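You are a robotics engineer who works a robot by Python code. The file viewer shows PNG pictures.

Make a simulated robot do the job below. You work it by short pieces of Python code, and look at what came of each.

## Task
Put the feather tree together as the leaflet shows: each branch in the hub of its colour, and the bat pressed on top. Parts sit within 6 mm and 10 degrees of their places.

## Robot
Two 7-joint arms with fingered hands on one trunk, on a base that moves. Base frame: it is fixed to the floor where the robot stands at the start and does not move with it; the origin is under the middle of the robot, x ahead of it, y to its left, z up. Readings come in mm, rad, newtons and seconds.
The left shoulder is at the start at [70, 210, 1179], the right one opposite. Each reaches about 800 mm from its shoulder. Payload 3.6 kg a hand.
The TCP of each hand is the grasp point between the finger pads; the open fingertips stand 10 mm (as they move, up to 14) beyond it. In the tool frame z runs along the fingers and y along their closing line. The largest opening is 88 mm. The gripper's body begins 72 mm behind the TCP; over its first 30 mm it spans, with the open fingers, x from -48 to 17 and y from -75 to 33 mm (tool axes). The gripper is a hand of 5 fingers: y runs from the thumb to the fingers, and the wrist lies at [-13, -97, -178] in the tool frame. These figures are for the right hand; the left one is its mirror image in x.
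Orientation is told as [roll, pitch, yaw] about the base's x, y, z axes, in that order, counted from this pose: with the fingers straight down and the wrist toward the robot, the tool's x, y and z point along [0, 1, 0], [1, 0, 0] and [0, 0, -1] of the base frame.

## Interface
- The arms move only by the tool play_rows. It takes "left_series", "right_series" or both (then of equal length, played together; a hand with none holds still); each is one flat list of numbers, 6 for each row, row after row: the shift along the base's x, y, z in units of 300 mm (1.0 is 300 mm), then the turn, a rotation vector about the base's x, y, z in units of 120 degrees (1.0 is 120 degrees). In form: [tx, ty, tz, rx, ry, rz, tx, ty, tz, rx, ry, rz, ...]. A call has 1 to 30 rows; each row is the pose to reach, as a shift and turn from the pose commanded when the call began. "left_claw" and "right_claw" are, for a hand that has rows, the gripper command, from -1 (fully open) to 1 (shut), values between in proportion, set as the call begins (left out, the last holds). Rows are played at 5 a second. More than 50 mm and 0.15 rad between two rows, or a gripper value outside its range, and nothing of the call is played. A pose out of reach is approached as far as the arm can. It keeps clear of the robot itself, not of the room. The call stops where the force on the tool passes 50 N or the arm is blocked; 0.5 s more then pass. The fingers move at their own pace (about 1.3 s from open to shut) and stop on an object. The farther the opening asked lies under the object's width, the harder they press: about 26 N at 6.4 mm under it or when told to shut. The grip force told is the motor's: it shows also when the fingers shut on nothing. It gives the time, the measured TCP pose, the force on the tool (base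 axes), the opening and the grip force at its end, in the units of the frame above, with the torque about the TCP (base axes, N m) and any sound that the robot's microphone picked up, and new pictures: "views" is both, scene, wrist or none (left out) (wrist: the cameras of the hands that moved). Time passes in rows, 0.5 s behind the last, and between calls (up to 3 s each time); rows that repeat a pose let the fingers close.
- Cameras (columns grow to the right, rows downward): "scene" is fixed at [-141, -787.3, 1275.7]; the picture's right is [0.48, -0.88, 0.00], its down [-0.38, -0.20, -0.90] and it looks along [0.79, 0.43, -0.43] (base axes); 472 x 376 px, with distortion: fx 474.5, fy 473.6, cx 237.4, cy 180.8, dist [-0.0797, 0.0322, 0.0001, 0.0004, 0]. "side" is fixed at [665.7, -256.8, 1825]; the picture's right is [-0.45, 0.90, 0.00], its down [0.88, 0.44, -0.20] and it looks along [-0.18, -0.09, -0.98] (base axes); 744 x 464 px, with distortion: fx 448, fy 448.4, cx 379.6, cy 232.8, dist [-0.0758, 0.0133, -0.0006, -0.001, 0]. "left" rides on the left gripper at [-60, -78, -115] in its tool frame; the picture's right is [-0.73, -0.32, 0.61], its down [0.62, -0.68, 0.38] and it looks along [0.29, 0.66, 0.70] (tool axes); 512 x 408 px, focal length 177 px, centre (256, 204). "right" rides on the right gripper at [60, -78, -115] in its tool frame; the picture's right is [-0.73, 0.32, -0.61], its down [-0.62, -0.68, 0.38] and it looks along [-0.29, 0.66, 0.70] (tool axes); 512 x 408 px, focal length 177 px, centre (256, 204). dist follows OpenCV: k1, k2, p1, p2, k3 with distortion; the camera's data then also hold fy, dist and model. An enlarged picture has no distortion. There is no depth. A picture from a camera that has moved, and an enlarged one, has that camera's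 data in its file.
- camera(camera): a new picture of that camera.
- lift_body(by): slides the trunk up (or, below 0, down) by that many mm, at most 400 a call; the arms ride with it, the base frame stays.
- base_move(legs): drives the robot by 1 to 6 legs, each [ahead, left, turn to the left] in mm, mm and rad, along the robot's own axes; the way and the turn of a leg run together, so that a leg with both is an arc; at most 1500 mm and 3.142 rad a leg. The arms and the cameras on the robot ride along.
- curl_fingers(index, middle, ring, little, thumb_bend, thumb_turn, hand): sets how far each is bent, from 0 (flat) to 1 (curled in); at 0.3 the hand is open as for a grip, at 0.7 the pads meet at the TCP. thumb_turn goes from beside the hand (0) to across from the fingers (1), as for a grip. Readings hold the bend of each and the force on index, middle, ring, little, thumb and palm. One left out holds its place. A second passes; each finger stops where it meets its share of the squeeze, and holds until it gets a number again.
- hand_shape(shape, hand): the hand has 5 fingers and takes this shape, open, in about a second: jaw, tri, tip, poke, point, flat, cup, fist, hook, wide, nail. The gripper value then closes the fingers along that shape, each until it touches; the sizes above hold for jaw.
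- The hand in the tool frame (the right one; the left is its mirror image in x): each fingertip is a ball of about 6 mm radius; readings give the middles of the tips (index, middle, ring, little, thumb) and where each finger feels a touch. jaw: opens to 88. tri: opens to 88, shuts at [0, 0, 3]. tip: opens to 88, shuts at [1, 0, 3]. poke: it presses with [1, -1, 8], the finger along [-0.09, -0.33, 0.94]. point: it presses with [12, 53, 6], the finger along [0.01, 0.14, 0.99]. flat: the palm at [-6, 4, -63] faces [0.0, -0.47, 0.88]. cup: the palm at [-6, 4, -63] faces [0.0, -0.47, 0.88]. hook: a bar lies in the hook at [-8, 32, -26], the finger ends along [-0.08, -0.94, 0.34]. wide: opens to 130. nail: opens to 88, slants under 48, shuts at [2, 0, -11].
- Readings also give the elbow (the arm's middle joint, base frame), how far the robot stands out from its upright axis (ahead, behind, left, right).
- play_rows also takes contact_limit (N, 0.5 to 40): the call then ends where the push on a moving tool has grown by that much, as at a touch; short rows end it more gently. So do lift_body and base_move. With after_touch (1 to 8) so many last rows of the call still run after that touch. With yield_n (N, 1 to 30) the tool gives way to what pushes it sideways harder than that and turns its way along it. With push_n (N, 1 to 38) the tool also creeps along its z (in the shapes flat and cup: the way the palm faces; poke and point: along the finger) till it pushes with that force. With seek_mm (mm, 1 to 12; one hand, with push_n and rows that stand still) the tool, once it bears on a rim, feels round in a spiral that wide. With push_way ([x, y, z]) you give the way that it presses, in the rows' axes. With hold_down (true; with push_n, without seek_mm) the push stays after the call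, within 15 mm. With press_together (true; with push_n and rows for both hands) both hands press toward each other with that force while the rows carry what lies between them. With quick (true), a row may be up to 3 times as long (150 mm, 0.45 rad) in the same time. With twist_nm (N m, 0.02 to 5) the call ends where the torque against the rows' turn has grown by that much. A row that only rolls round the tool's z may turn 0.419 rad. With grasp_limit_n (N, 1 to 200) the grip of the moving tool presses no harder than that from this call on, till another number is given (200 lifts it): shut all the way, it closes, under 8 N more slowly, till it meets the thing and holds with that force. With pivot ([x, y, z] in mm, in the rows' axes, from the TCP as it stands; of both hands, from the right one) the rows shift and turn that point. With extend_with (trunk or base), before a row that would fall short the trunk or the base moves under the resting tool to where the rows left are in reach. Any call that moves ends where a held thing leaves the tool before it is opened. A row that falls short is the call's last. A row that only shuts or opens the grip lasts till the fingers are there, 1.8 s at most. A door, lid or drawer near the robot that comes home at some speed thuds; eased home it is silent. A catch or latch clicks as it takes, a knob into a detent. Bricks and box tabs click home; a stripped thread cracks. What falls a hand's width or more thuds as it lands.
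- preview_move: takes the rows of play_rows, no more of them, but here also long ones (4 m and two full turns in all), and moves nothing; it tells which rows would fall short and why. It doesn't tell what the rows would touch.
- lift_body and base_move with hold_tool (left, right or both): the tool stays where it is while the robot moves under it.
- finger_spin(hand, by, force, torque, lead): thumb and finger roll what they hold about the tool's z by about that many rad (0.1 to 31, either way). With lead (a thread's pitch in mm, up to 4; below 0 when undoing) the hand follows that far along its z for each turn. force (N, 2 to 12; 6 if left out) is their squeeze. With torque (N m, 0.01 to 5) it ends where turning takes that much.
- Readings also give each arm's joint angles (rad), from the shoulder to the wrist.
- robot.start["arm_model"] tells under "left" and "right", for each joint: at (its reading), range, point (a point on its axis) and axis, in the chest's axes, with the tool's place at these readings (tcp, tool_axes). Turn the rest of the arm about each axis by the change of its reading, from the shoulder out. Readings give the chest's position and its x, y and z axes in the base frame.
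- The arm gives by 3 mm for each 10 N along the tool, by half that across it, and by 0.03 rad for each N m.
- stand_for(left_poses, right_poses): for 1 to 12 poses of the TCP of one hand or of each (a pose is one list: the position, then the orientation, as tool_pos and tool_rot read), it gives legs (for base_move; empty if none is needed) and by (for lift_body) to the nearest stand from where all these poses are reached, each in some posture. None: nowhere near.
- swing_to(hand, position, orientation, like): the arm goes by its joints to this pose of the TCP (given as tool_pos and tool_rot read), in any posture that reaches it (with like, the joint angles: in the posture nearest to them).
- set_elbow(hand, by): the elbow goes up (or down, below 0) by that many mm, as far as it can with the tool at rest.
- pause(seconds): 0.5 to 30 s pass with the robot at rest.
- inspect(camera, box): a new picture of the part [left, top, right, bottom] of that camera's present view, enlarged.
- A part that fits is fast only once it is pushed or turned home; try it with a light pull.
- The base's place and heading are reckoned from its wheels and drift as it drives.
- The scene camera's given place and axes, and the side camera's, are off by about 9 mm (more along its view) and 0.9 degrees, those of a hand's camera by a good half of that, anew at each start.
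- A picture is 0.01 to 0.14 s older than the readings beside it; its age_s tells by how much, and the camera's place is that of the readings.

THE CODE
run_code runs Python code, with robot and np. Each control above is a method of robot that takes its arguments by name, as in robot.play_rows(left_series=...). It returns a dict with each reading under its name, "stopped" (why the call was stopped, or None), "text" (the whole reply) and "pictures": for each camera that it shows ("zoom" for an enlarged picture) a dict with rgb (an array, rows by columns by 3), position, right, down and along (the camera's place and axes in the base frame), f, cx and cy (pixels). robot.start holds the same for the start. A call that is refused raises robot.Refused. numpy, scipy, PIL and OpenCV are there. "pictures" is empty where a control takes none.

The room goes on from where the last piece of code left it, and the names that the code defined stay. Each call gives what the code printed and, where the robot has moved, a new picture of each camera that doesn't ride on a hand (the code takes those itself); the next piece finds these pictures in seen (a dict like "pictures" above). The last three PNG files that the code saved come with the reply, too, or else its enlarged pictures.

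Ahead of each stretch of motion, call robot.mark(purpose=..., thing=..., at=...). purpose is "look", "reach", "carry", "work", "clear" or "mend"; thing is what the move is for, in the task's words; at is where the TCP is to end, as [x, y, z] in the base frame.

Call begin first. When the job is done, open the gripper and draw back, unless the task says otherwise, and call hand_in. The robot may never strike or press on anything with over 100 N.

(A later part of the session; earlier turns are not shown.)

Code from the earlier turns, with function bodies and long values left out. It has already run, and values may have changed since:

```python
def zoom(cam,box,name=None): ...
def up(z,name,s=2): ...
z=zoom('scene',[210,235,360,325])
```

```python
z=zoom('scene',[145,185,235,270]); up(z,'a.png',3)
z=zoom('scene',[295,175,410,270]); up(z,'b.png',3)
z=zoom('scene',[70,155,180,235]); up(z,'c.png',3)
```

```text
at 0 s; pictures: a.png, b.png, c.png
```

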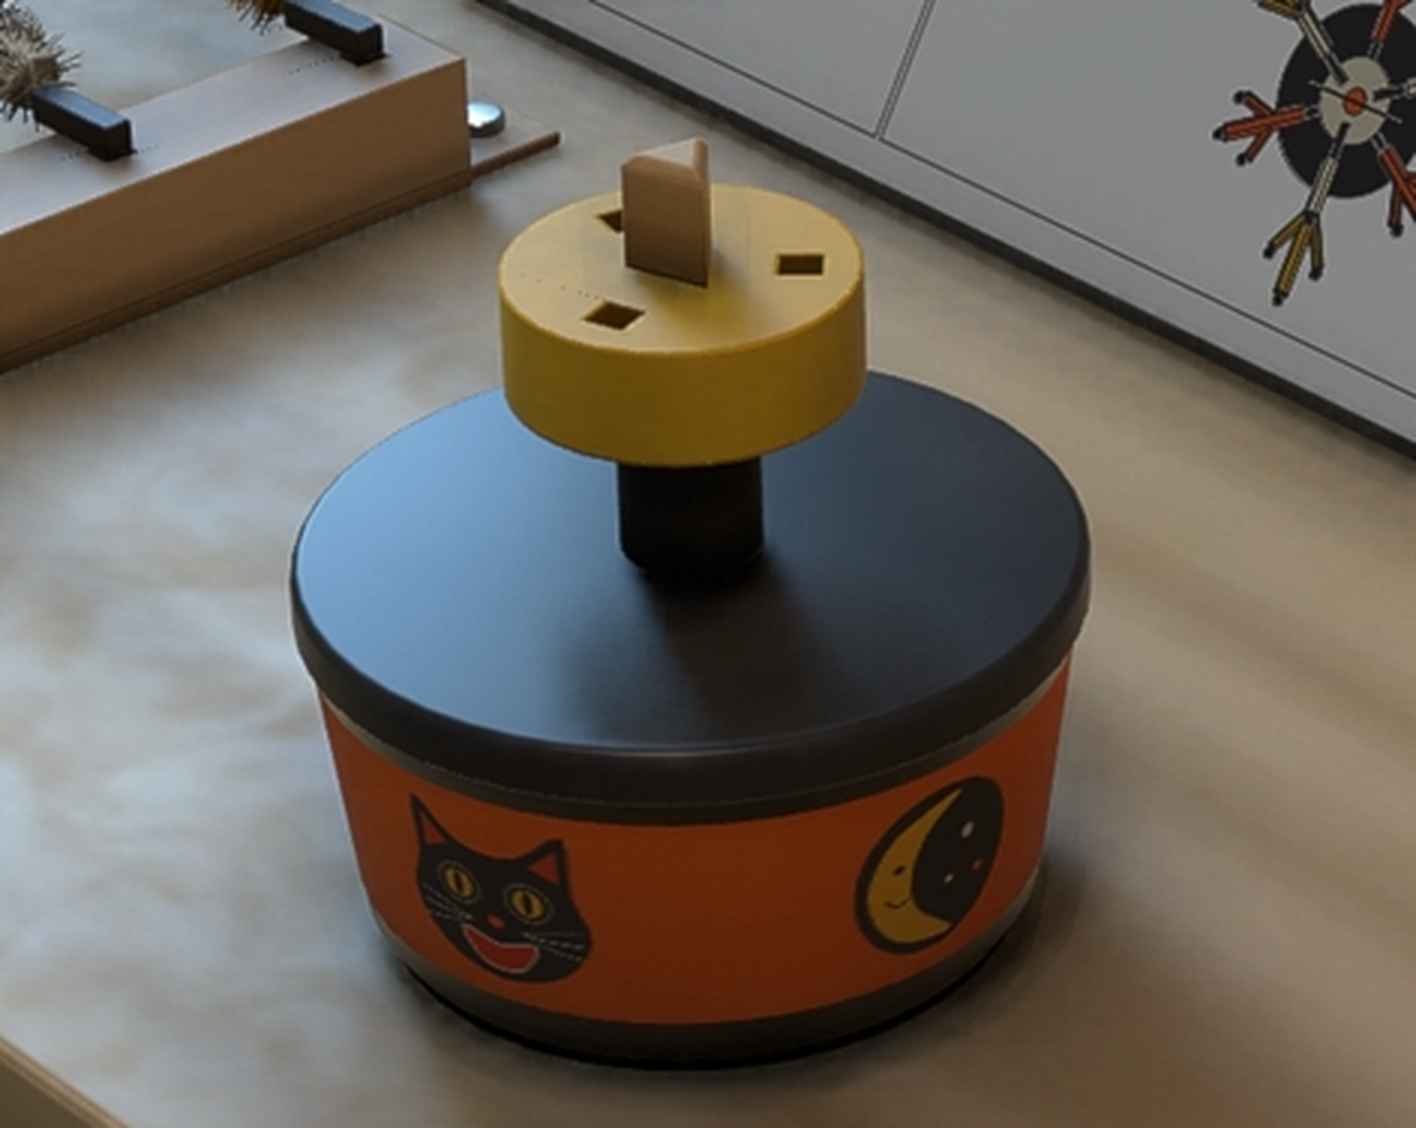

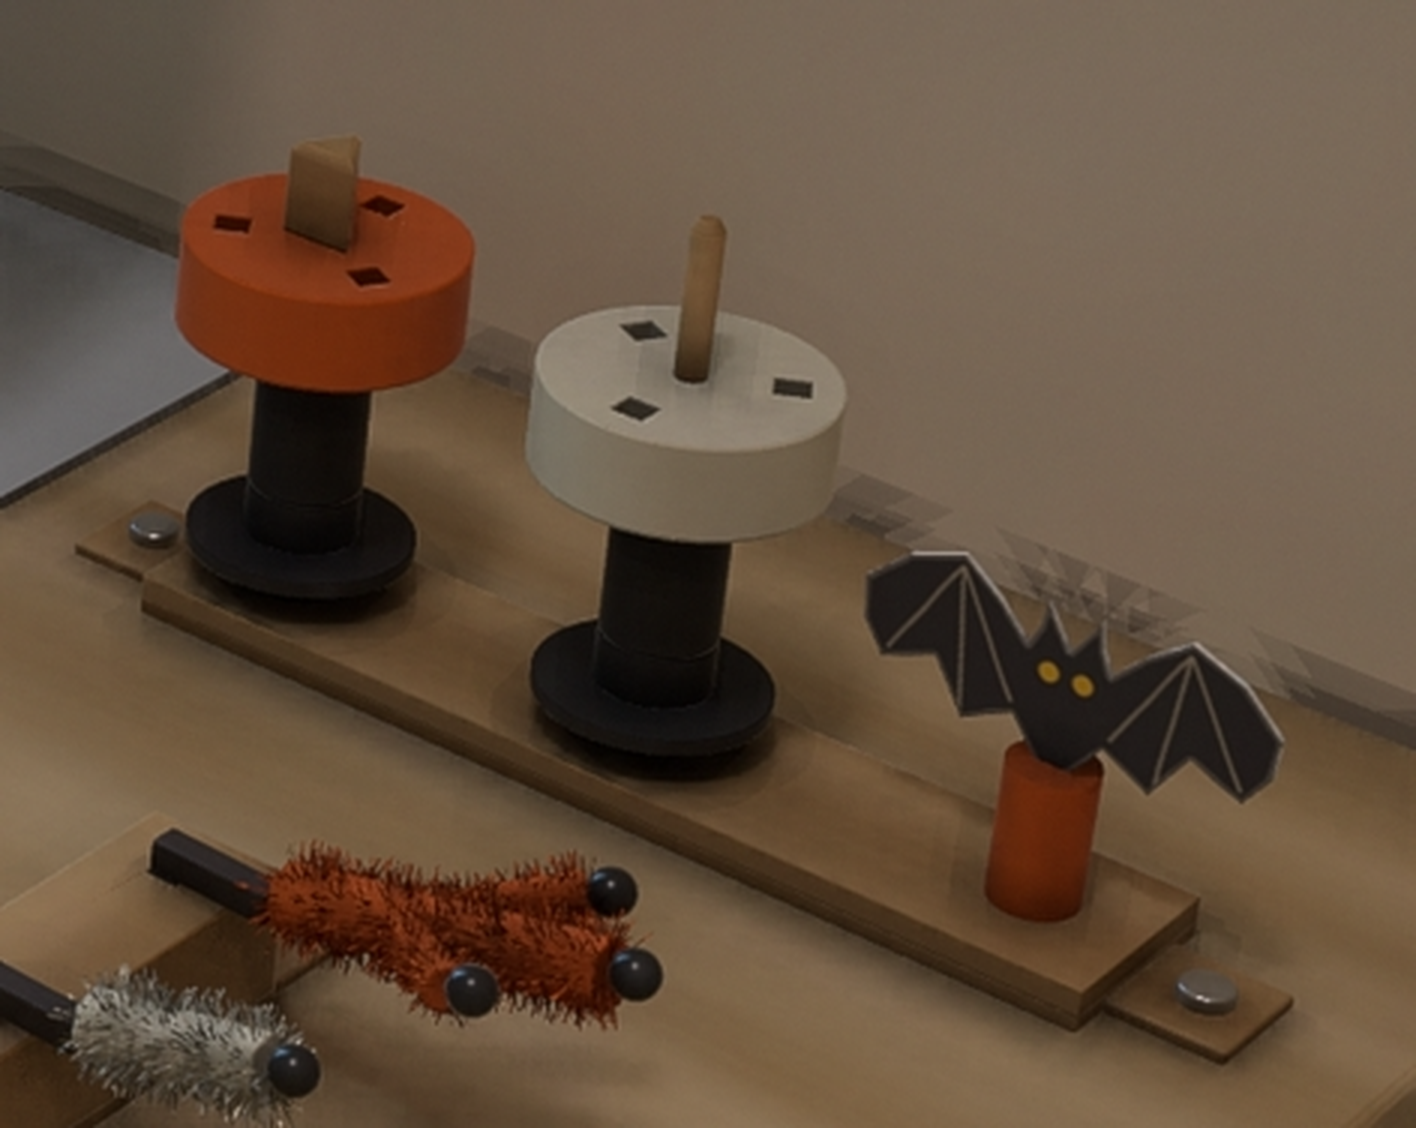

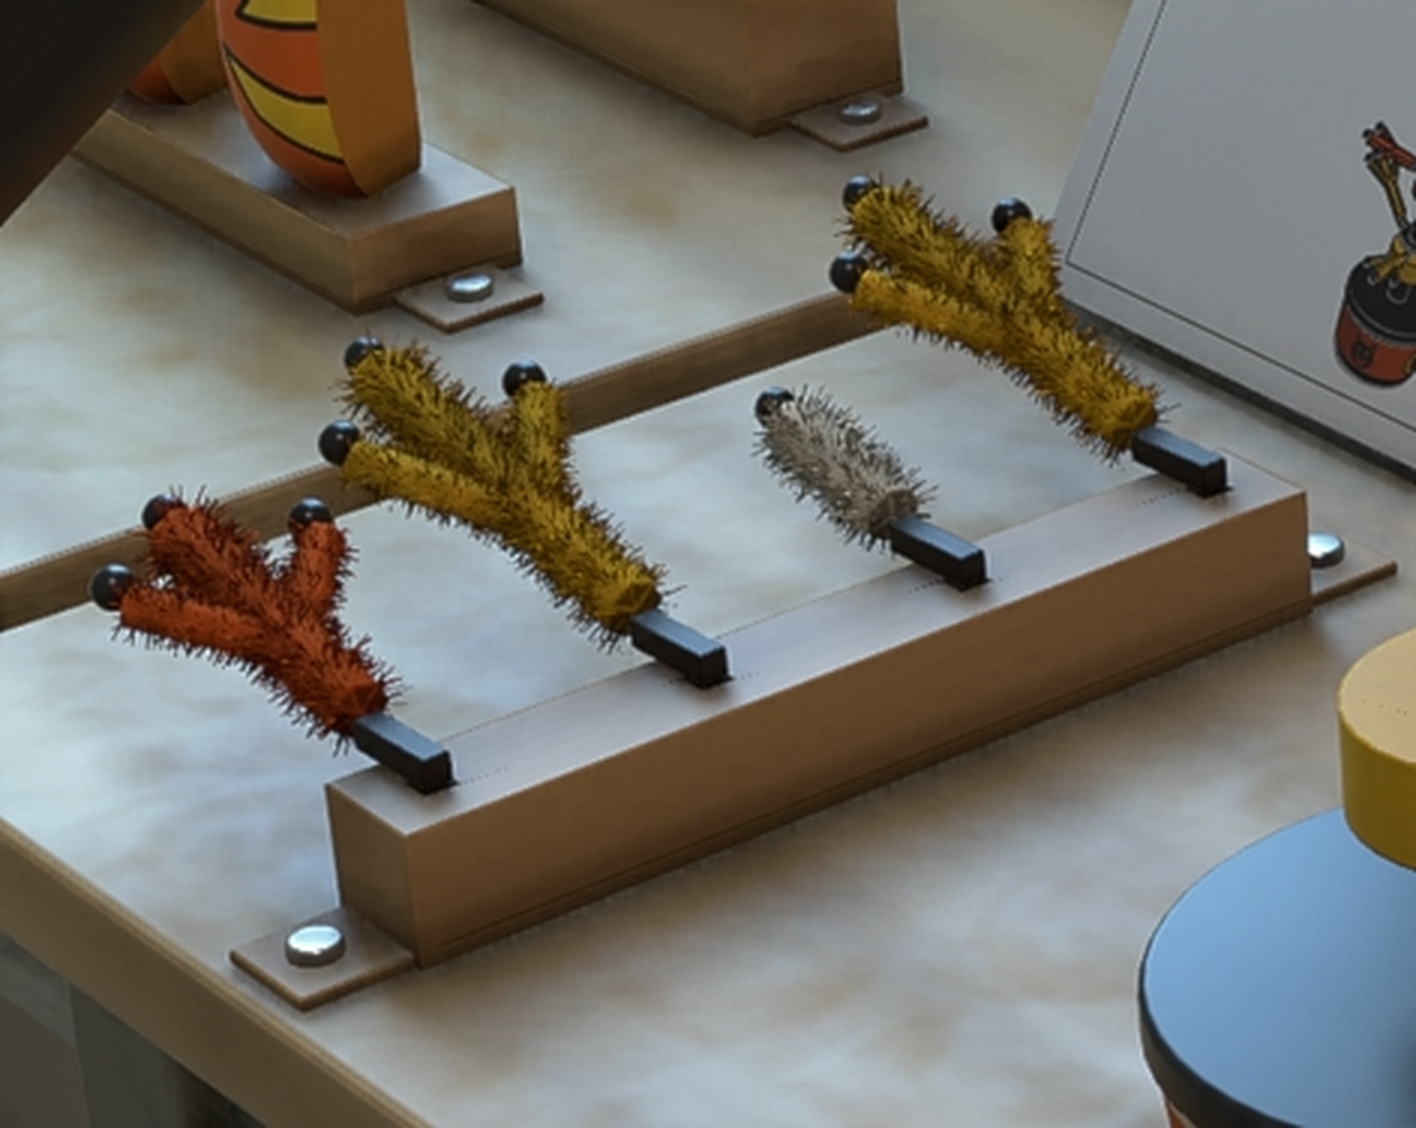

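```python
from scipy.spatial.transform import Rotation as Rot
from scipy.optimize import least_squares
V={}
def Z(name,cam,box,s=2,save=None):
    z=zoom(cam,box); z['s']=s; z['cam']=cam; V[name]=z
    if save: up(z,save,s)
    return z
Z('sdR','side',[245,150,365,260],2); Z('sdL','side',[400,275,520,395],2); Z('sdP','side',[340,210,424,280],2); Z('sdH','side',[200,230,300,320],2)
Z('scR','scene',[210,235,360,325],3); Z('scL','scene',[70,155,180,235],3); Z('scP','scene',[145,185,235,270],3); Z('scH','scene',[295,175,410,270],3)
Z('lL','left',[315,190,445,310],2,'a.png')
Z('rR','right',[165,195,285,290],2,'b.png')
Z('rL','right',[15,50,165,140],2,'c.png')
for k,z in V.items(): print(k,z['f'],z['cx'],z['cy'],z['position'])
```

```text
sdR 1866.8 685.0 347.5 [ 665.7 -256.8 1825. ]
sdL 1682.8 64.7 -158.8 [ 665.7 -256.8 1825. ]
sdP 2952.3 356.0 150.4 [ 665.7 -256.8 1825. ]
sdH 2267.5 1034.6 14.1 [ 665.7 -256.8 1825. ]
scR 1476.2 85.9 -124.0 [-141.  -787.3 1275.7]
scL 2002.9 714.4 127.3 [-141.  -787.3 1275.7]
scP 2083.5 445.3 -18.5 [-141.  -787.3 1275.7]
scH 1852.2 -217.6 22.9 [-141.  -787.3 1275.7]
lL 600.8 -165.6 47.6 [ 490.7  -72.3 1233.3]
rR 754.0 388.3 39.7 [ 263.9 -396.6 1214.2]
rL 603.2 822.6 576.1 [ 263.9 -396.6 1214.2]
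at 0 s; pictures: a.png, b.png, c.png
```

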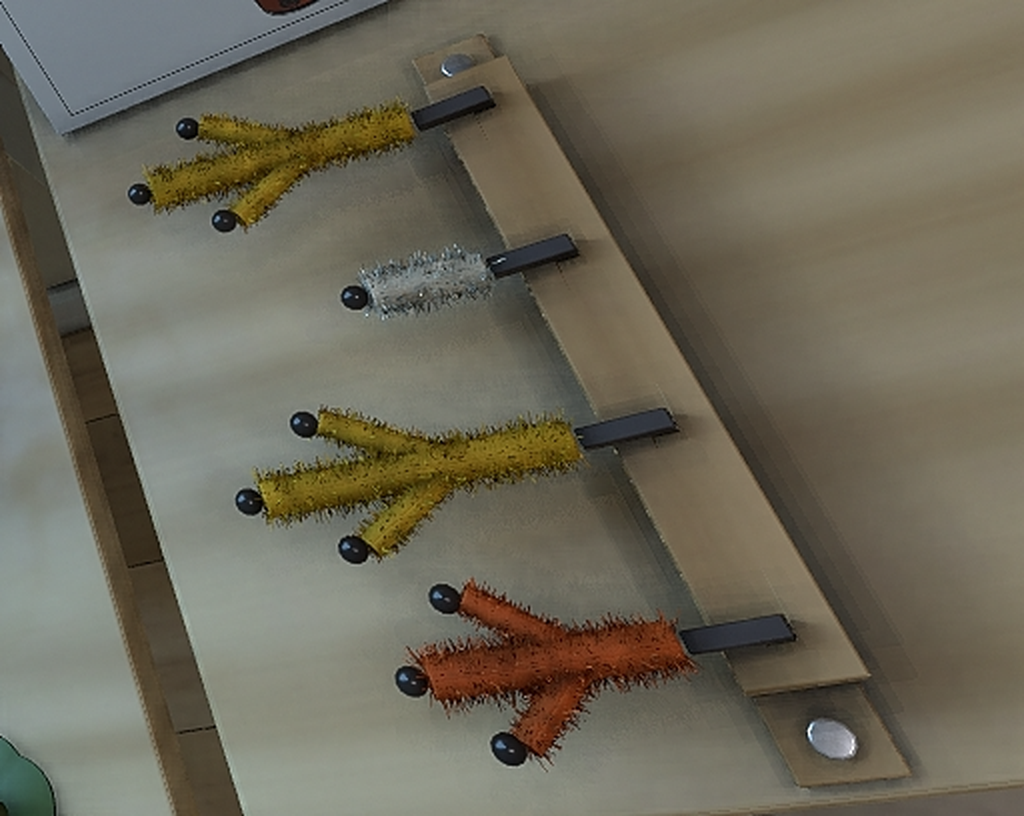

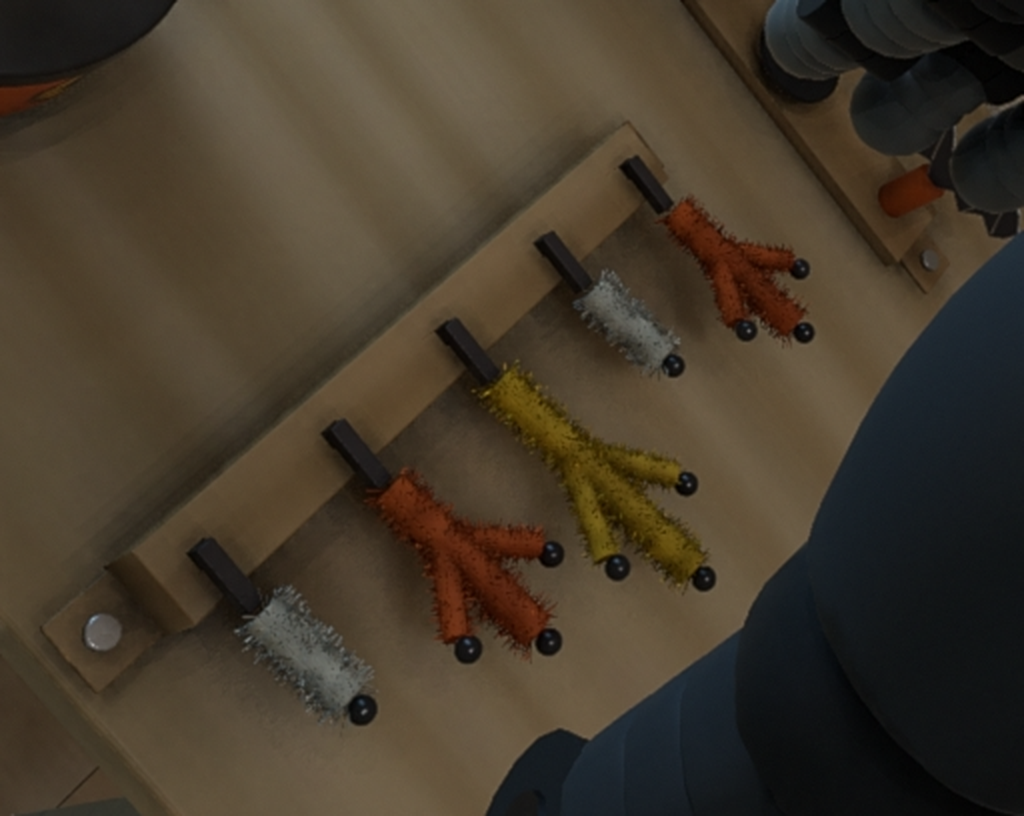

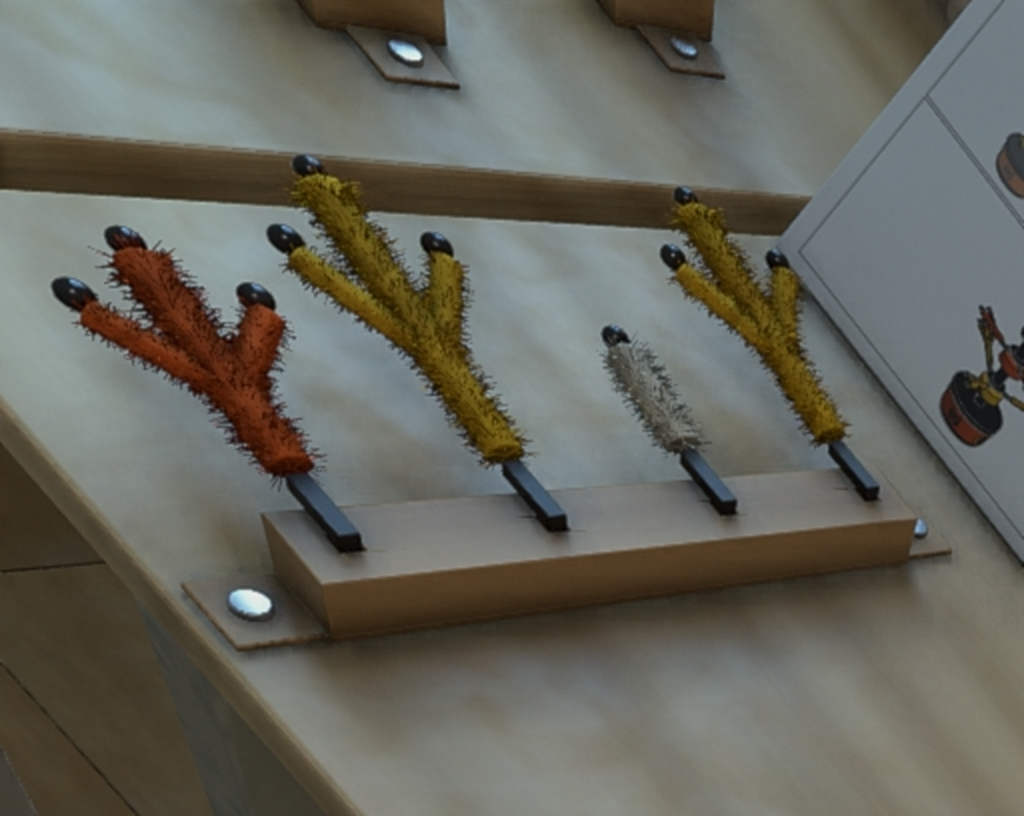

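```python
Z('rP','right',[125,145,205,215],2,'a.png')
Z('sdRH','side',[305,70,389,140],2,'b.png')
Z('scLH','scene',[150,60,250,145],3,'c.png')
```

```text
at 0 s; pictures: a.png, b.png, c.png
```

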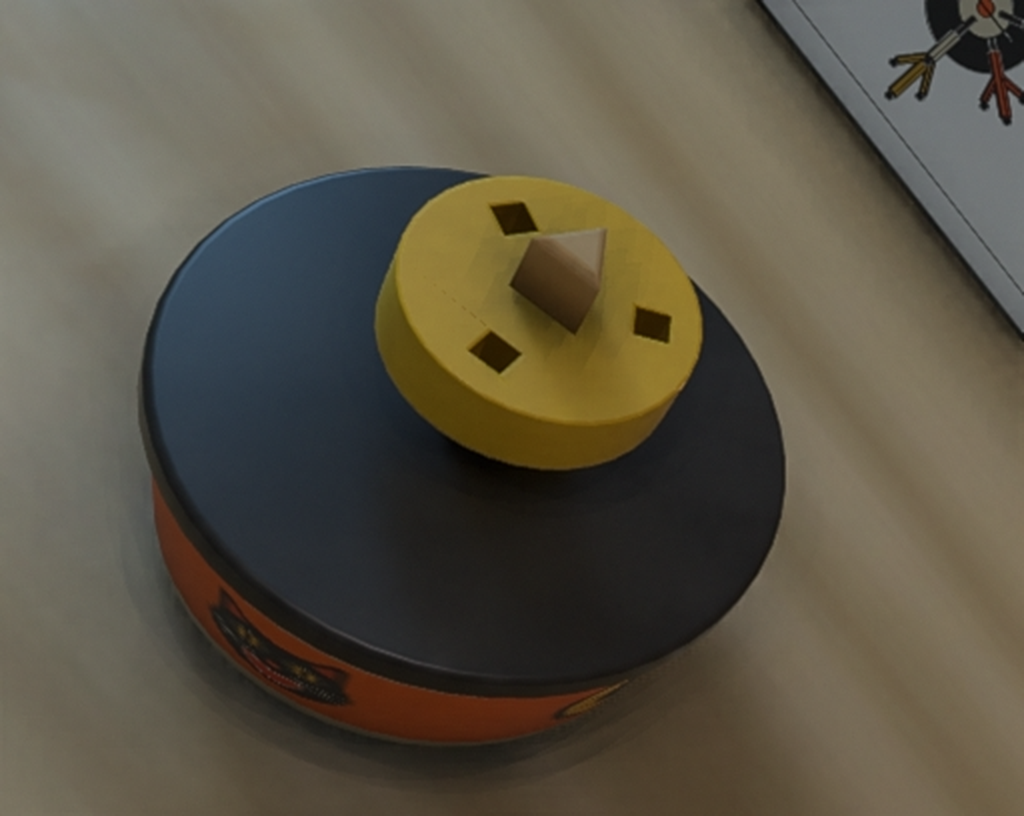

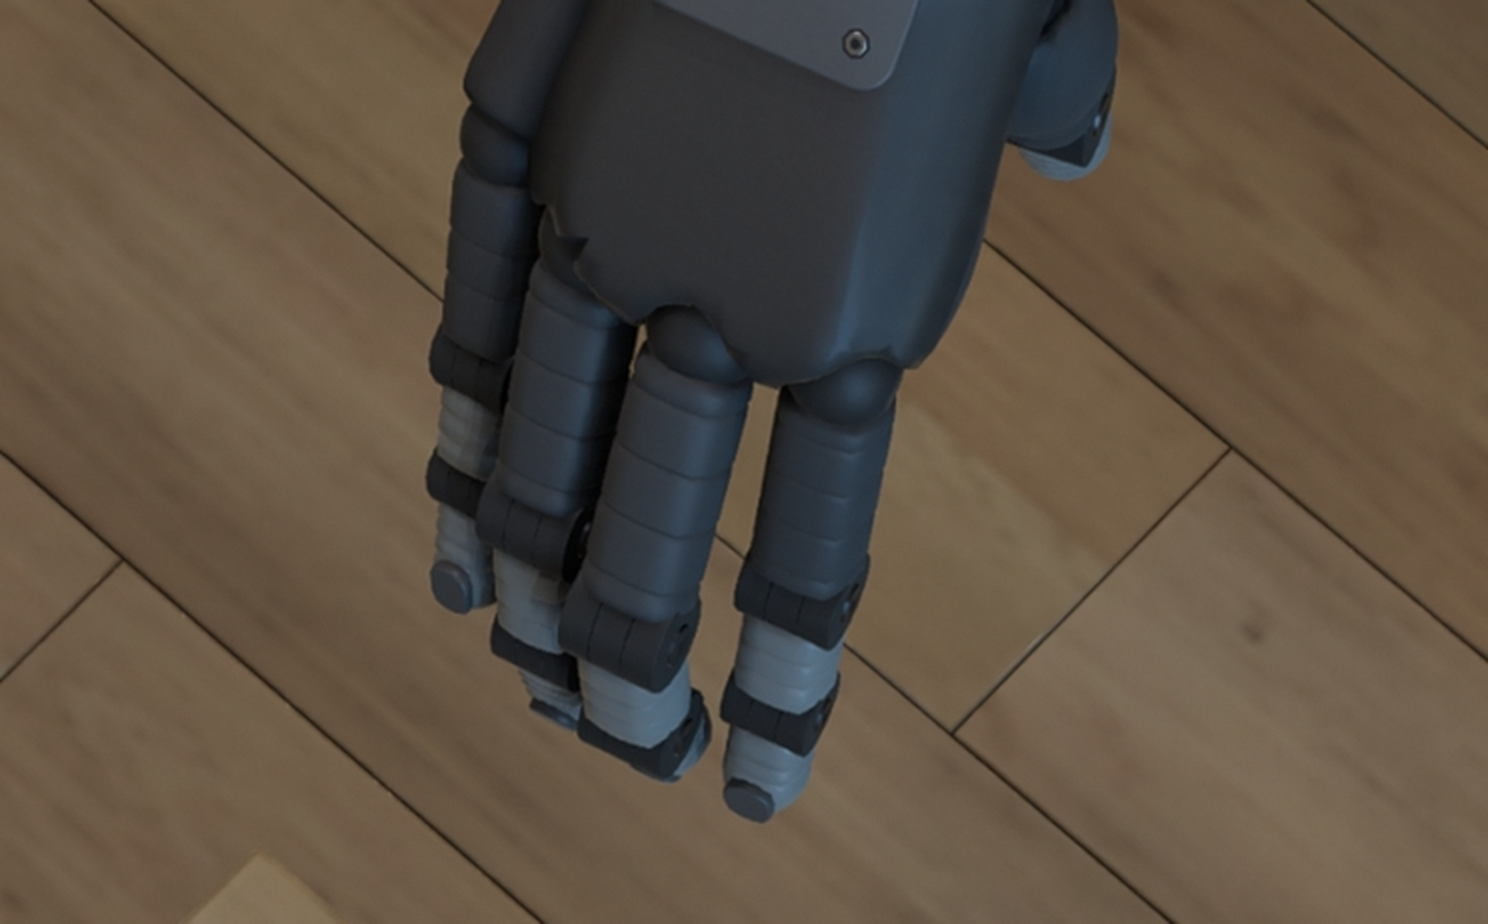

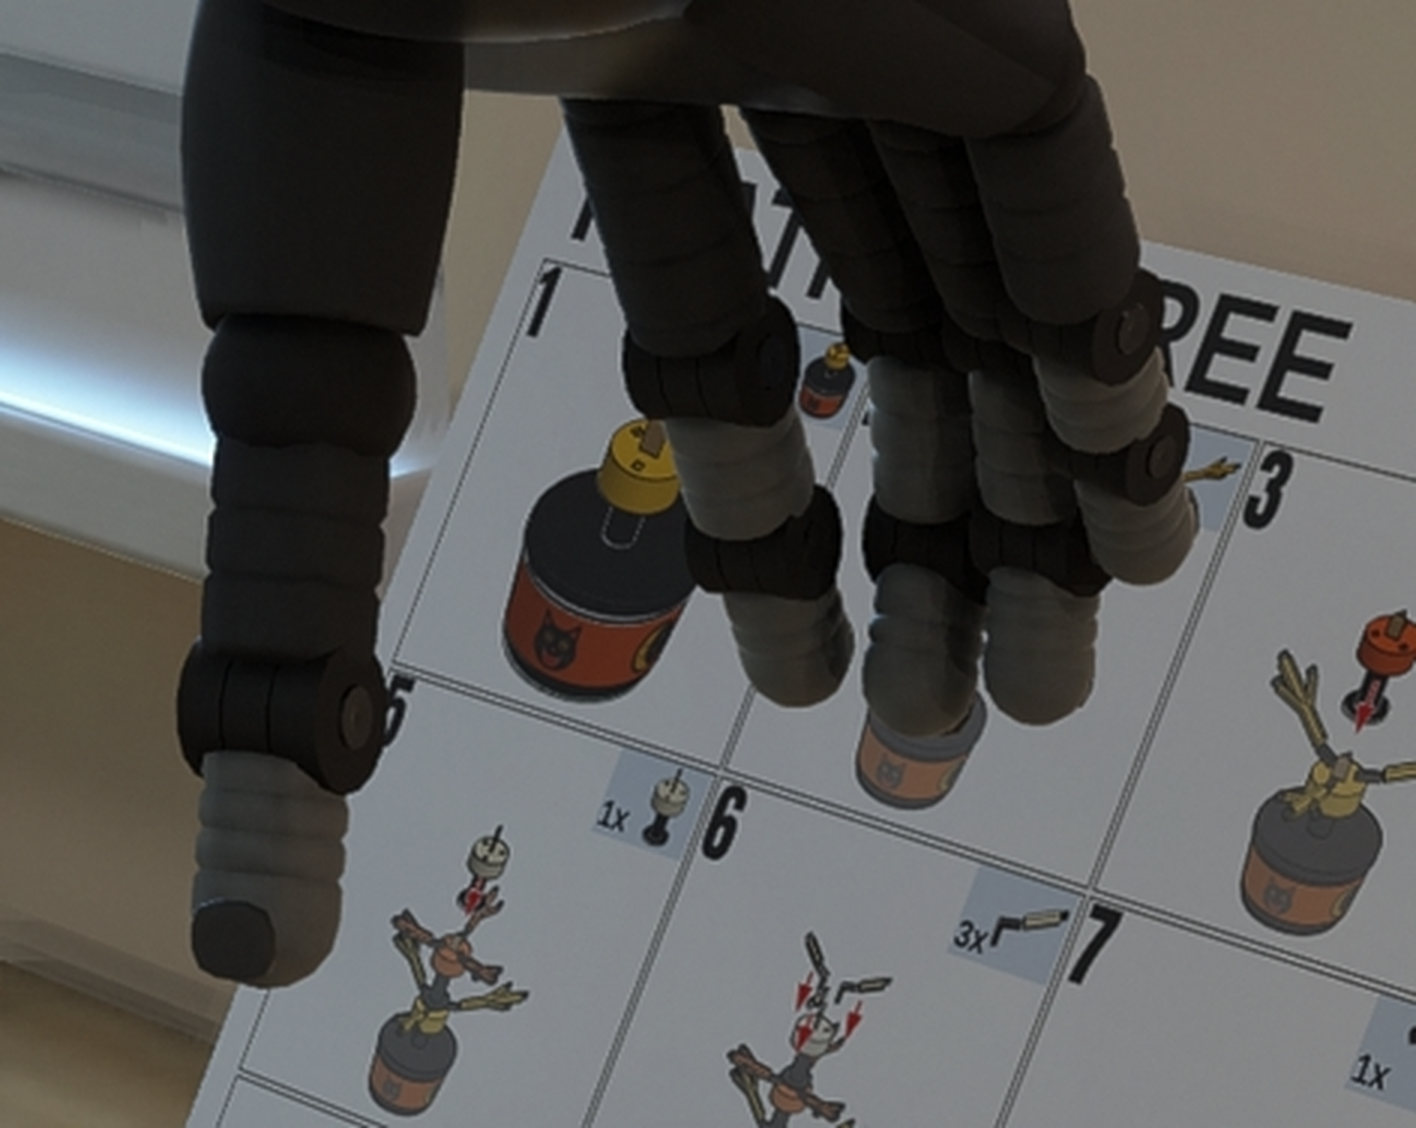

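```python
R0=np.array([[0,1,0],[1,0,0],[0,0,-1.]]).T
def rpy2R(r): return Rot.from_euler('xyz',r).as_matrix()@R0
def R2rpy(R): return Rot.from_matrix(R@R0.T).as_euler('xyz')
def toolpose(st,h): return np.array(st[h+'_tool_pos'],float), rpy2R(st[h+'_tool_rot'])
def tips(st,h):
    p,R=toolpose(st,h); return p+np.array(st[h+'_fingertips'])@R.T
CAL={c:np.zeros(6) for c in ['scene','side','left','right']}
def campose(z,cal=None):
    c=(cal or CAL)[z['cam']]
    R=np.stack([z['right'],z['down'],z['along']],1)
    U,_,Vt=np.linalg.svd(R); R=U@Vt
    return z['position']+R@c[:3], R@Rot.from_rotvec(c[3:]).as_matrix()
def proj(z,P,cal=None):
    p,R=campose(z,cal); q=(np.asarray(P,float)-p)@R
    return z['s']*np.stack([z['f']*q[...,0]/q[...,2]+z['cx'],z['f']*q[...,1]/q[...,2]+z['cy']],-1)
def ray(z,uv,cal=None):
    p,R=campose(z,cal); d=R@np.array([(uv[0]/z['s']-z['cx'])/z['f'],(uv[1]/z['s']-z['cy'])/z['f'],1]); return p,d/np.linalg.norm(d)
def atz(z,uv,h):
    if isinstance(z,str): z=V[z]
    p,d=ray(z,uv); return p+d*(h-p[2])/d[2]
def tri(obs):
    A=np.zeros((3,3));b=np.zeros(3)
    for n,uv in obs:
        p,d=ray(V[n],uv); M=np.eye(3)-np.outer(d,d); A+=M;b+=M@p
    return np.linalg.solve(A,b)
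OBS={}
def add(view,**k):
    for n,uv in k.items(): OBS.setdefault(n,[]).append((view,uv))
add('sdR',R1t=(903,114),R2t=(712,172),R2n=(801,163),R2f=(707,259),R3t=(522,237),R3n=(631,245),R3f=(536,341),R4t=(534,492),R5t=(336,555),R5n=(427,544),R5f=(329,644),bRn=(1122,224))
add('scR',R1t=(472,801),R2t=(790,708),R2n=(641,722),R2f=(783,622),R3t=(1087,613),R3n=(909,618),R3f=(1039,523),R4t=(1010,426),R5t=(1284,349),R5n=(1153,362),R5f=(1266,283),bRn=(115,874))
add('rR',R1t=(362,709),R2t=(548,641),R2n=(468,649),R2f=(551,553),R3t=(703,578),R3n=(616,567),R3f=(686,483),R4t=(673,365),R5t=(804,332),R5n=(745,329),R5f=(799,268),bRn=(102,632),bHr=(930,259))
add('sdL',L1t=(1045,333),L1n=(1042,246),L1f=(959,343),L2t=(995,533),L2n=(972,428),L2f=(888,528),L3t=(731,555),L4t=(748,829),L4n=(728,719),L4f=(641,822),bLn=(848,85))
add('scL',L1t=(162,514),L1n=(112,586),L1f=(310,520),L2t=(365,357),L2n=(340,443),L2f=(524,381),L3t=(773,406),L4t=(861,195),L4n=(848,272),L4f=(1011,217),bLn=(314,942))
add('lL',L1t=(411,681),L1n=(509,749),L1f=(444,598),L2t=(248,501),L2n=(353,549),L2f=(304,424),L3t=(354,297),L4t=(139,194),L4n=(224,220),L4f=(187,128),bLn=(833,738))
add('rL',L1t=(125,240),L1n=(73,294),L1f=(256,298),L2t=(308,167),L2n=(285,239),L2f=(436,245),L3t=(615,337),L4t=(685,197),L4n=(672,256),L4f=(777,260),bLn=(250,603))
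add('sdP',Ya=(779,340),Yb=(631,441),Yc=(795,517))
add('scP',Ya=(614,316),Yb=(800,264))
add('rP',Ya=(495,352),Yb=(652,325),Yc=(514,218))
add('sdH',Wa=(662,378),Wb=(530,419),Wc=(625,511),Oa=(829,595),Ob=(793,731),Oc=(927,688),bHr=(389,162),bHl=(1035,784))
add('scH',Wa=(635,408),Wb=(793,388),Wc=(642,330),Oa=(367,276),Ob=(383,205),Oc=(232,224),bHr=(1206,989),bHl=(153,527))
KN=[]  # known points: view, uv, P, sigma mm
tl=tips(robot.start,'left'); tr=tips(robot.start,'right')
for uv,P in zip([(797,655),(920,680),(1040,670),(1143,535),(266,915)],tl): KN.append(('scLH',uv,P,1.5))
KN+= [('sdRH',(768,780),tr[0],1.5),('sdRH',(464,575),tr[3],1.5),('sdRH',(1063,135),tr[4],2.)]
SAME=[['R1t','R4t','L3t'],['R2t','R5t','L1t'],['R3t','L2t','L4t'],['R2n','R2f','R5n','R5f','L1n','L1f'],['R3n','R3f','L2n','L2f','L4n','L4f'],['bRn','bLn','bHr','bHl'],['Ya','Yb','Yc'],['Wa','Wb','Wc','Oa','Ob','Oc']]
PT={}
def BA(verbose=True):
    names=[n for n in OBS if len(OBS[n])>1]; cams=list(CAL)
    x0=np.concatenate([np.concatenate([CAL[c] for c in cams])]+[tri(OBS[n]) for n in names])
    def un(x): return {c:x[6*i:6*i+6] for i,c in enumerate(cams)},{n:x[24+3*i:27+3*i] for i,n in enumerate(names)}
    def f(x,rep=False):
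        cal,P=un(x); r=[]
        for c in cams:
            k=1 if c in('scene','side') else .55
            r+=list(cal[c][:3]/(k*np.array([5,5,8])))+list(cal[c][3:]/(k*0.009))
        cp={}
        def e(v,uv,Pp):
            z=V[v]
            if v not in cp: cp[v]=campose(z,cal)
            p,R=cp[v]; q=(Pp-p)@R
            return q[:2]-np.array([(uv[0]/z['s']-z['cx'])/z['f'],(uv[1]/z['s']-z['cy'])/z['f']])*q[2]
        for n in names:
            for v,uv in OBS[n]:
                ee=e(v,uv,P[n]); r+=list(ee/V[v].get('sig',0.3))
                if rep and np.abs(ee).max()>0.7: print('res',n,v,ee.round(2))
        for v,uv,Pp,s in KN:
            ee=e(v,uv,Pp); r+=list(ee/s)
            if rep: print('kn',v,ee.round(2))
        for g in SAME:
            zz=np.array([P[n][2] for n in g if n in P]); r+=list((zz-zz.mean())/0.4)
        return np.array(r)
    s=least_squares(f,x0,x_scale=np.array([1,1,1,.002,.002,.002]*4+[1]*(len(x0)-24)))
    cal,P=un(s.x); CAL.update(cal); PT.update(P)
    if verbose:
        f(s.x,True); print('cost',s.cost,len(s.fun))
        for c in cams: print(c,CAL[c][:3].round(1),np.degrees(CAL[c][3:]).round(2))
np.set_printoptions(suppress=True,linewidth=150,precision=2)
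BA()
for n,p in PT.items(): print(n,p.round(1))
```

```text
res R1t rR [0.57 0.87]
res R5t sdR [-0.13 -0.8 ]
res R5t rR [-0.55 -1.14]
res R5n rR [-0.19 -0.73]
res R5f scR [0.36 0.74]
res R5f rR [-0.34 -1.14]
res bRn sdR [-1.22  0.79]
res bRn scR [-1.77 -0.83]
res bRn rR [0.51 1.17]
res bHr rR [-0.87 -1.5 ]
res bHr sdH [-1.58 -1.27]
res bHr scH [-0.72  1.03]
res L1t sdL [-0.18  1.75]
res L1t lL [1.42 0.15]
res L1n sdL [-0.49  2.1 ]
res L1n scL [-0.84 -0.3 ]
res L1n lL [ 1.85 -0.55]
res L1f sdL [-0.13  1.35]
res L1f lL [ 1.17 -0.32]
res L2t lL [0.46 1.18]
res L2n sdL [0.03 0.79]
res L2n lL [0.92 0.29]
res L3t sdL [ 0.49 -0.77]
res L3t scL [0.99 0.69]
res L3t lL [-0.96 -0.06]
res L4t sdL [ 1.02 -1.73]
res L4t scL [2.07 0.81]
res L4t lL [-2.19  1.19]
res L4n sdL [ 0.72 -1.47]
res L4n scL [1.69 0.67]
res L4n lL [-1.72  0.85]
res L4f sdL [ 0.98 -2.06]
res L4f scL [1.98 1.09]
res L4f lL [-2.59  0.72]
res bLn sdL [-1.34  1.38]
res bLn scL [-2.37 -0.65]
res bLn lL [ 1.55 -3.08]
res bLn rL [-1.69  0.02]
res Ya sdP [1.34 0.12]
res Ya scP [ 0.73 -0.21]
res Yb sdP [1.5  0.03]
res Yb scP [1.05 0.04]
res Yc sdP [1.06 0.21]
res Yc rP [0.81 0.48]
res Oc sdH [0.72 0.1 ]
res Oc scH [ 0.73 -0.02]
res bHl scH [-0.48  0.9 ]
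kn scLH [-3.68  1.99]
kn scLH [-27.31  -4.08]
kn scLH [-53.36  -8.98]
kn scLH [-77.46  -7.24]
kn scLH [-17.49 -18.81]
kn sdRH [-71.46   9.94]
kn sdRH [-65.68  -4.5 ]
kn sdRH [-36.16  17.41]
cost 14189.986222905798 284
scene [  27.8 -170.   224.1] [  2.43 -18.36  -9.27]
side [124.8 -63.1 145.2] [  2.5   -1.37 -19.51]
left [   5.    50.6 -163. ] [-10.91  -5.05 -12.2 ]
right [ 30.8 -73.6 -69. ] [ 12.33  -7.4  -13.49]
R1t [ 381.2 -414.3 1041.5]
R2t [ 414.7 -428.6 1044.9]
R2n [ 401.7 -419.1 1043.9]
R2f [ 426.4 -417.  1044. ]
R3t [ 448.  -441.5 1049.2]
R3n [ 434.7 -427.6 1047. ]
R3f [ 459.3 -425.6 1047.3]
R4t [ 478.1 -406.3 1042. ]
R5t [ 511.5 -420.6 1045.6]
R5n [ 498.5 -411.1 1044.5]
R5f [ 523.1 -409.2 1044.7]
bRn [ 361.9 -377.5 1019.6]
bHr [ 587.6 -438.  1021. ]
L1t [ 359.1  -59.4 1045.3]
L1n [ 347.3  -70.7 1043.8]
L1f [ 372.   -69.9 1044.3]
L2t [ 393.6  -42.7 1050.4]
L2n [ 382.2  -58.2 1047.6]
L2f [ 406.6  -57.5 1048.3]
L3t [ 430.4  -74.5 1043.5]
L4t [ 463.9  -40.6 1052.2]
L4n [ 452.5  -56.  1049.5]
L4f [ 476.8  -55.2 1050.2]
bLn [ 345.1 -117.  1019. ]
Ya [ 400.2 -260.6 1081.2]
Yb [ 419.2 -263.5 1081.4]
Yc [ 412.7 -245.7 1081.4]
Wa [ 575.6 -369.5 1067.1]
Wb [ 592.3 -377.6 1067.2]
Wc [ 591.1 -358.7 1067.4]
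Oa [ 578.5 -330.6 1067.5]
Ob [ 594.1 -319.9 1067.8]
Oc [ 577.2 -311.8 1067.6]
bHl [ 579.7 -300.4 1021.7]
at 0 s; pictures: none, as the robot has not moved
```

```python
KN=[('scLH',uv,P,1.5) for uv,P in zip([(797,655),(920,680),(1040,670),(1143,535),(266,915)],tr)]
KN+= [('sdRH',(768,780),tr[0],1.5),('sdRH',(464,575),tr[3],1.5),('sdRH',(1063,135),tr[4],2.)]
for c in CAL: CAL[c]=np.zeros(6)
BA()
for n,p in PT.items(): print(n,p.round(1))
```

```text
kn scLH [ 0.77 -0.36]
kn scLH [ 0.43 -0.8 ]
kn scLH [-0.39  0.03]
kn scLH [-0.07  0.26]
kn scLH [ 0.82 -1.35]
kn sdRH [-0.55 -0.41]
kn sdRH [1.93 0.67]
kn sdRH [-0.18  0.58]
cost 24.585928378122034 284
scene [-4.6 -5.7 -2. ] [ 0.54  0.28 -0.45]
side [ 4.3 -3.5 10.1] [-0.17 -0.18  0.43]
left [-1.4 -1.3  1. ] [-0.13 -0.43 -0.47]
right [ 4.5 -4.1  2.9] [-0.13  0.38 -0.  ]
R1t [ 385.2 -542.9  802.5]
R2t [ 425.8 -582.   808.3]
R2n [ 412.  -561.   806.8]
R2f [ 448.7 -571.6  806.7]
R3t [ 467.2 -619.2  813.9]
R3n [ 455.3 -591.6  810.5]
R3f [ 491.8 -602.3  810.7]
R4t [ 529.2 -584.5  802.5]
R5t [ 569.9 -623.7  808.4]
R5n [ 556.1 -602.6  806.7]
R5f [ 592.8 -613.4  806.6]
bRn [ 377.4 -479.5  766.7]
bHr [ 674.3 -692.7  766.5]
L1t [536.8 -20.9 808.6]
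L1n [513.9 -31.3 806.7]
L1f [550.6 -42.  806.5]
L2t [596.2 -12.9 814.1]
L2n [571.6 -29.9 810.4]
L2f [608.1 -40.5 810.5]
L3t [634.9 -76.8 802.6]
L4t [701.8 -43.6 814. ]
L4n [677.1 -60.5 810.5]
L4f [713.8 -71.1 810.6]
bLn [489.  -95.6 766.5]
Ya [ 491.2 -330.1  866.1]
Yb [ 516.8 -344.4  866.1]
Yc [ 516.4 -314.9  866.2]
Wa [ 688.3 -585.3  839.1]
Wb [ 708.6 -606.6  839. ]
Wc [ 716.9 -578.1  839.1]
Oa [ 713.3 -529.8  839.1]
Ob [ 742.  -522.8  839.1]
Oc [ 721.4 -501.5  839. ]
bHl [ 734.2 -487.   766.3]
at 0 s; pictures: none, as the robot has not moved
```

```python
Z('scS','scene',[215,278,285,334],3,'a.png')
def T(*a): 
    p=tri(a); return p.round(1)
print('R rack top corners', T(('scR',(116,713)),('sdR',(1122,262))), T(('scR',(220,782)),('sdR',(1057,205))), T(('scR',(903,222)),('sdR',(570,833))))
print('L rack top corners', T(('scL',(328,784)),('rL',(262,513))), T(('scL',(406,836)),('rL',(323,584)),('sdL',(806,83))), T(('scL',(1305,492)),('rL',(915,517))))
print('rack foot', T(('scL',(420,967)),('rL',(333,640))))
print('peg Y base', T(('scP',(707,286)),('rP',(575,333))), T(('scP',(626,263)),('rP',(511,285))))
print('peg Y top', T(('scP',(697,139)),('rP',(604,230)),('sdP',(716,462))))
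print('W peg top',T(('scH',(710,221)),('sdH',(560,421))))
print('bat wing tips',T(('scH',(1283,742)),('sdH',(296,112))),T(('scH',(867,577)),('sdH',(530,330))))
print('holder corner',T(('scH',(1198,902)),('sdH',(362,256))),T(('scH',(1080,995)),('sdH',(485,136))),T(('scH',(143,578)),('sdH',(1058,684))))
Z('sdB','side',[230,280,460,464],1); Z('scB','scene',[150,60,330,235],1)
print('board',T(('sdB',(302,15)),('scB',(296,364))),T(('sdB',(103,145)),('scB',(406,82))))
print('board left', T(('sdB',(633,325)),('lL',(64,134))))
for n,uv in [('sdR',(655,0)),('sdR',(0,652)),('sdR',(930,0)),('sdR',(1488,490)),('sdL',(1260,392)),('sdL',(830,922)),('sdH',(0,392))]: print(n,uv,atz(n,uv,761).round(0))
for n,uv in [((399,480)),((1073,480)),((736,150)),((736,815))] and []: pass
for uv in [(577,433),(894,433),(735,277),(735,590)]: print(atz('sdP',uv,866.1).round(1))
for uv in [(612,423),(650,421),(652,459),(613,461)]: print('hole',atz('sdP',uv,866.1).round(1))
for uv in [(584,321),(606,304),(645,311),(622,329)]: print('hole',atz('scP',uv,866.1).round(1))
Z('rS','right',[180,245,230,285],2,'b.png')
Z('lS','left',[380,255,440,305],2,'c.png')
```

```text
R rack top corners [ 393.2 -470.3  786.7] [ 386.  -495.   786.6] [ 609.3 -533.7  786.7]
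L rack top corners [504.7 -86.9 787. ] [ 497.7 -110.8  786.8] [ 680.7 -163.5  786. ]
rack foot [ 497.7 -110.6  761.4]
peg Y base [ 504.9 -336.5  866. ] [ 504.1 -323.4  866.7]
peg Y top [ 515.8 -329.1  882.3]
W peg top [ 704.7 -590.1  868.3]
bat wing tips [ 673.  -697.3  815.4] [ 692.8 -625.6  815.4]
holder corner [ 696.3 -686.5  768.4] [ 659.1 -675.1  768.3] [ 712.1 -493.   768. ]
board [ 653.1 -431.8  767.6] [ 798.1 -473.  1024.7]
board left [769.5 -29.8 764.3]
sdR (655, 0) [ 375. -638.  761.]
sdR (0, 652) [ 634. -714.  761.]
sdR (930, 0) [ 338. -564.  761.]
sdR (1488, 490) [ 402. -348.  761.]
sdL (1260, 392) [519.  56. 761.]
sdL (830, 922) [718.   0. 761.]
sdH (0, 392) [ 762. -749.  761.]
[ 519.5 -352.9  866.1]
[ 496.8 -306.3  866.1]
[ 484.8 -341.1  866.1]
[ 531.4 -318.3  866.1]
hole [ 515.5 -348.5  866.1]
hole [ 512.5 -343.   866.1]
hole [ 518.  -340.   866.1]
hole [ 521.  -345.5  866.1]
hole [ 487.7 -327.4  866.1]
hole [ 493.4 -327.3  866.1]
hole [ 494.4 -333.2  866.1]
hole [ 488.4 -333.4  866.1]
at 0 s; pictures: a.png, b.png, c.png
```

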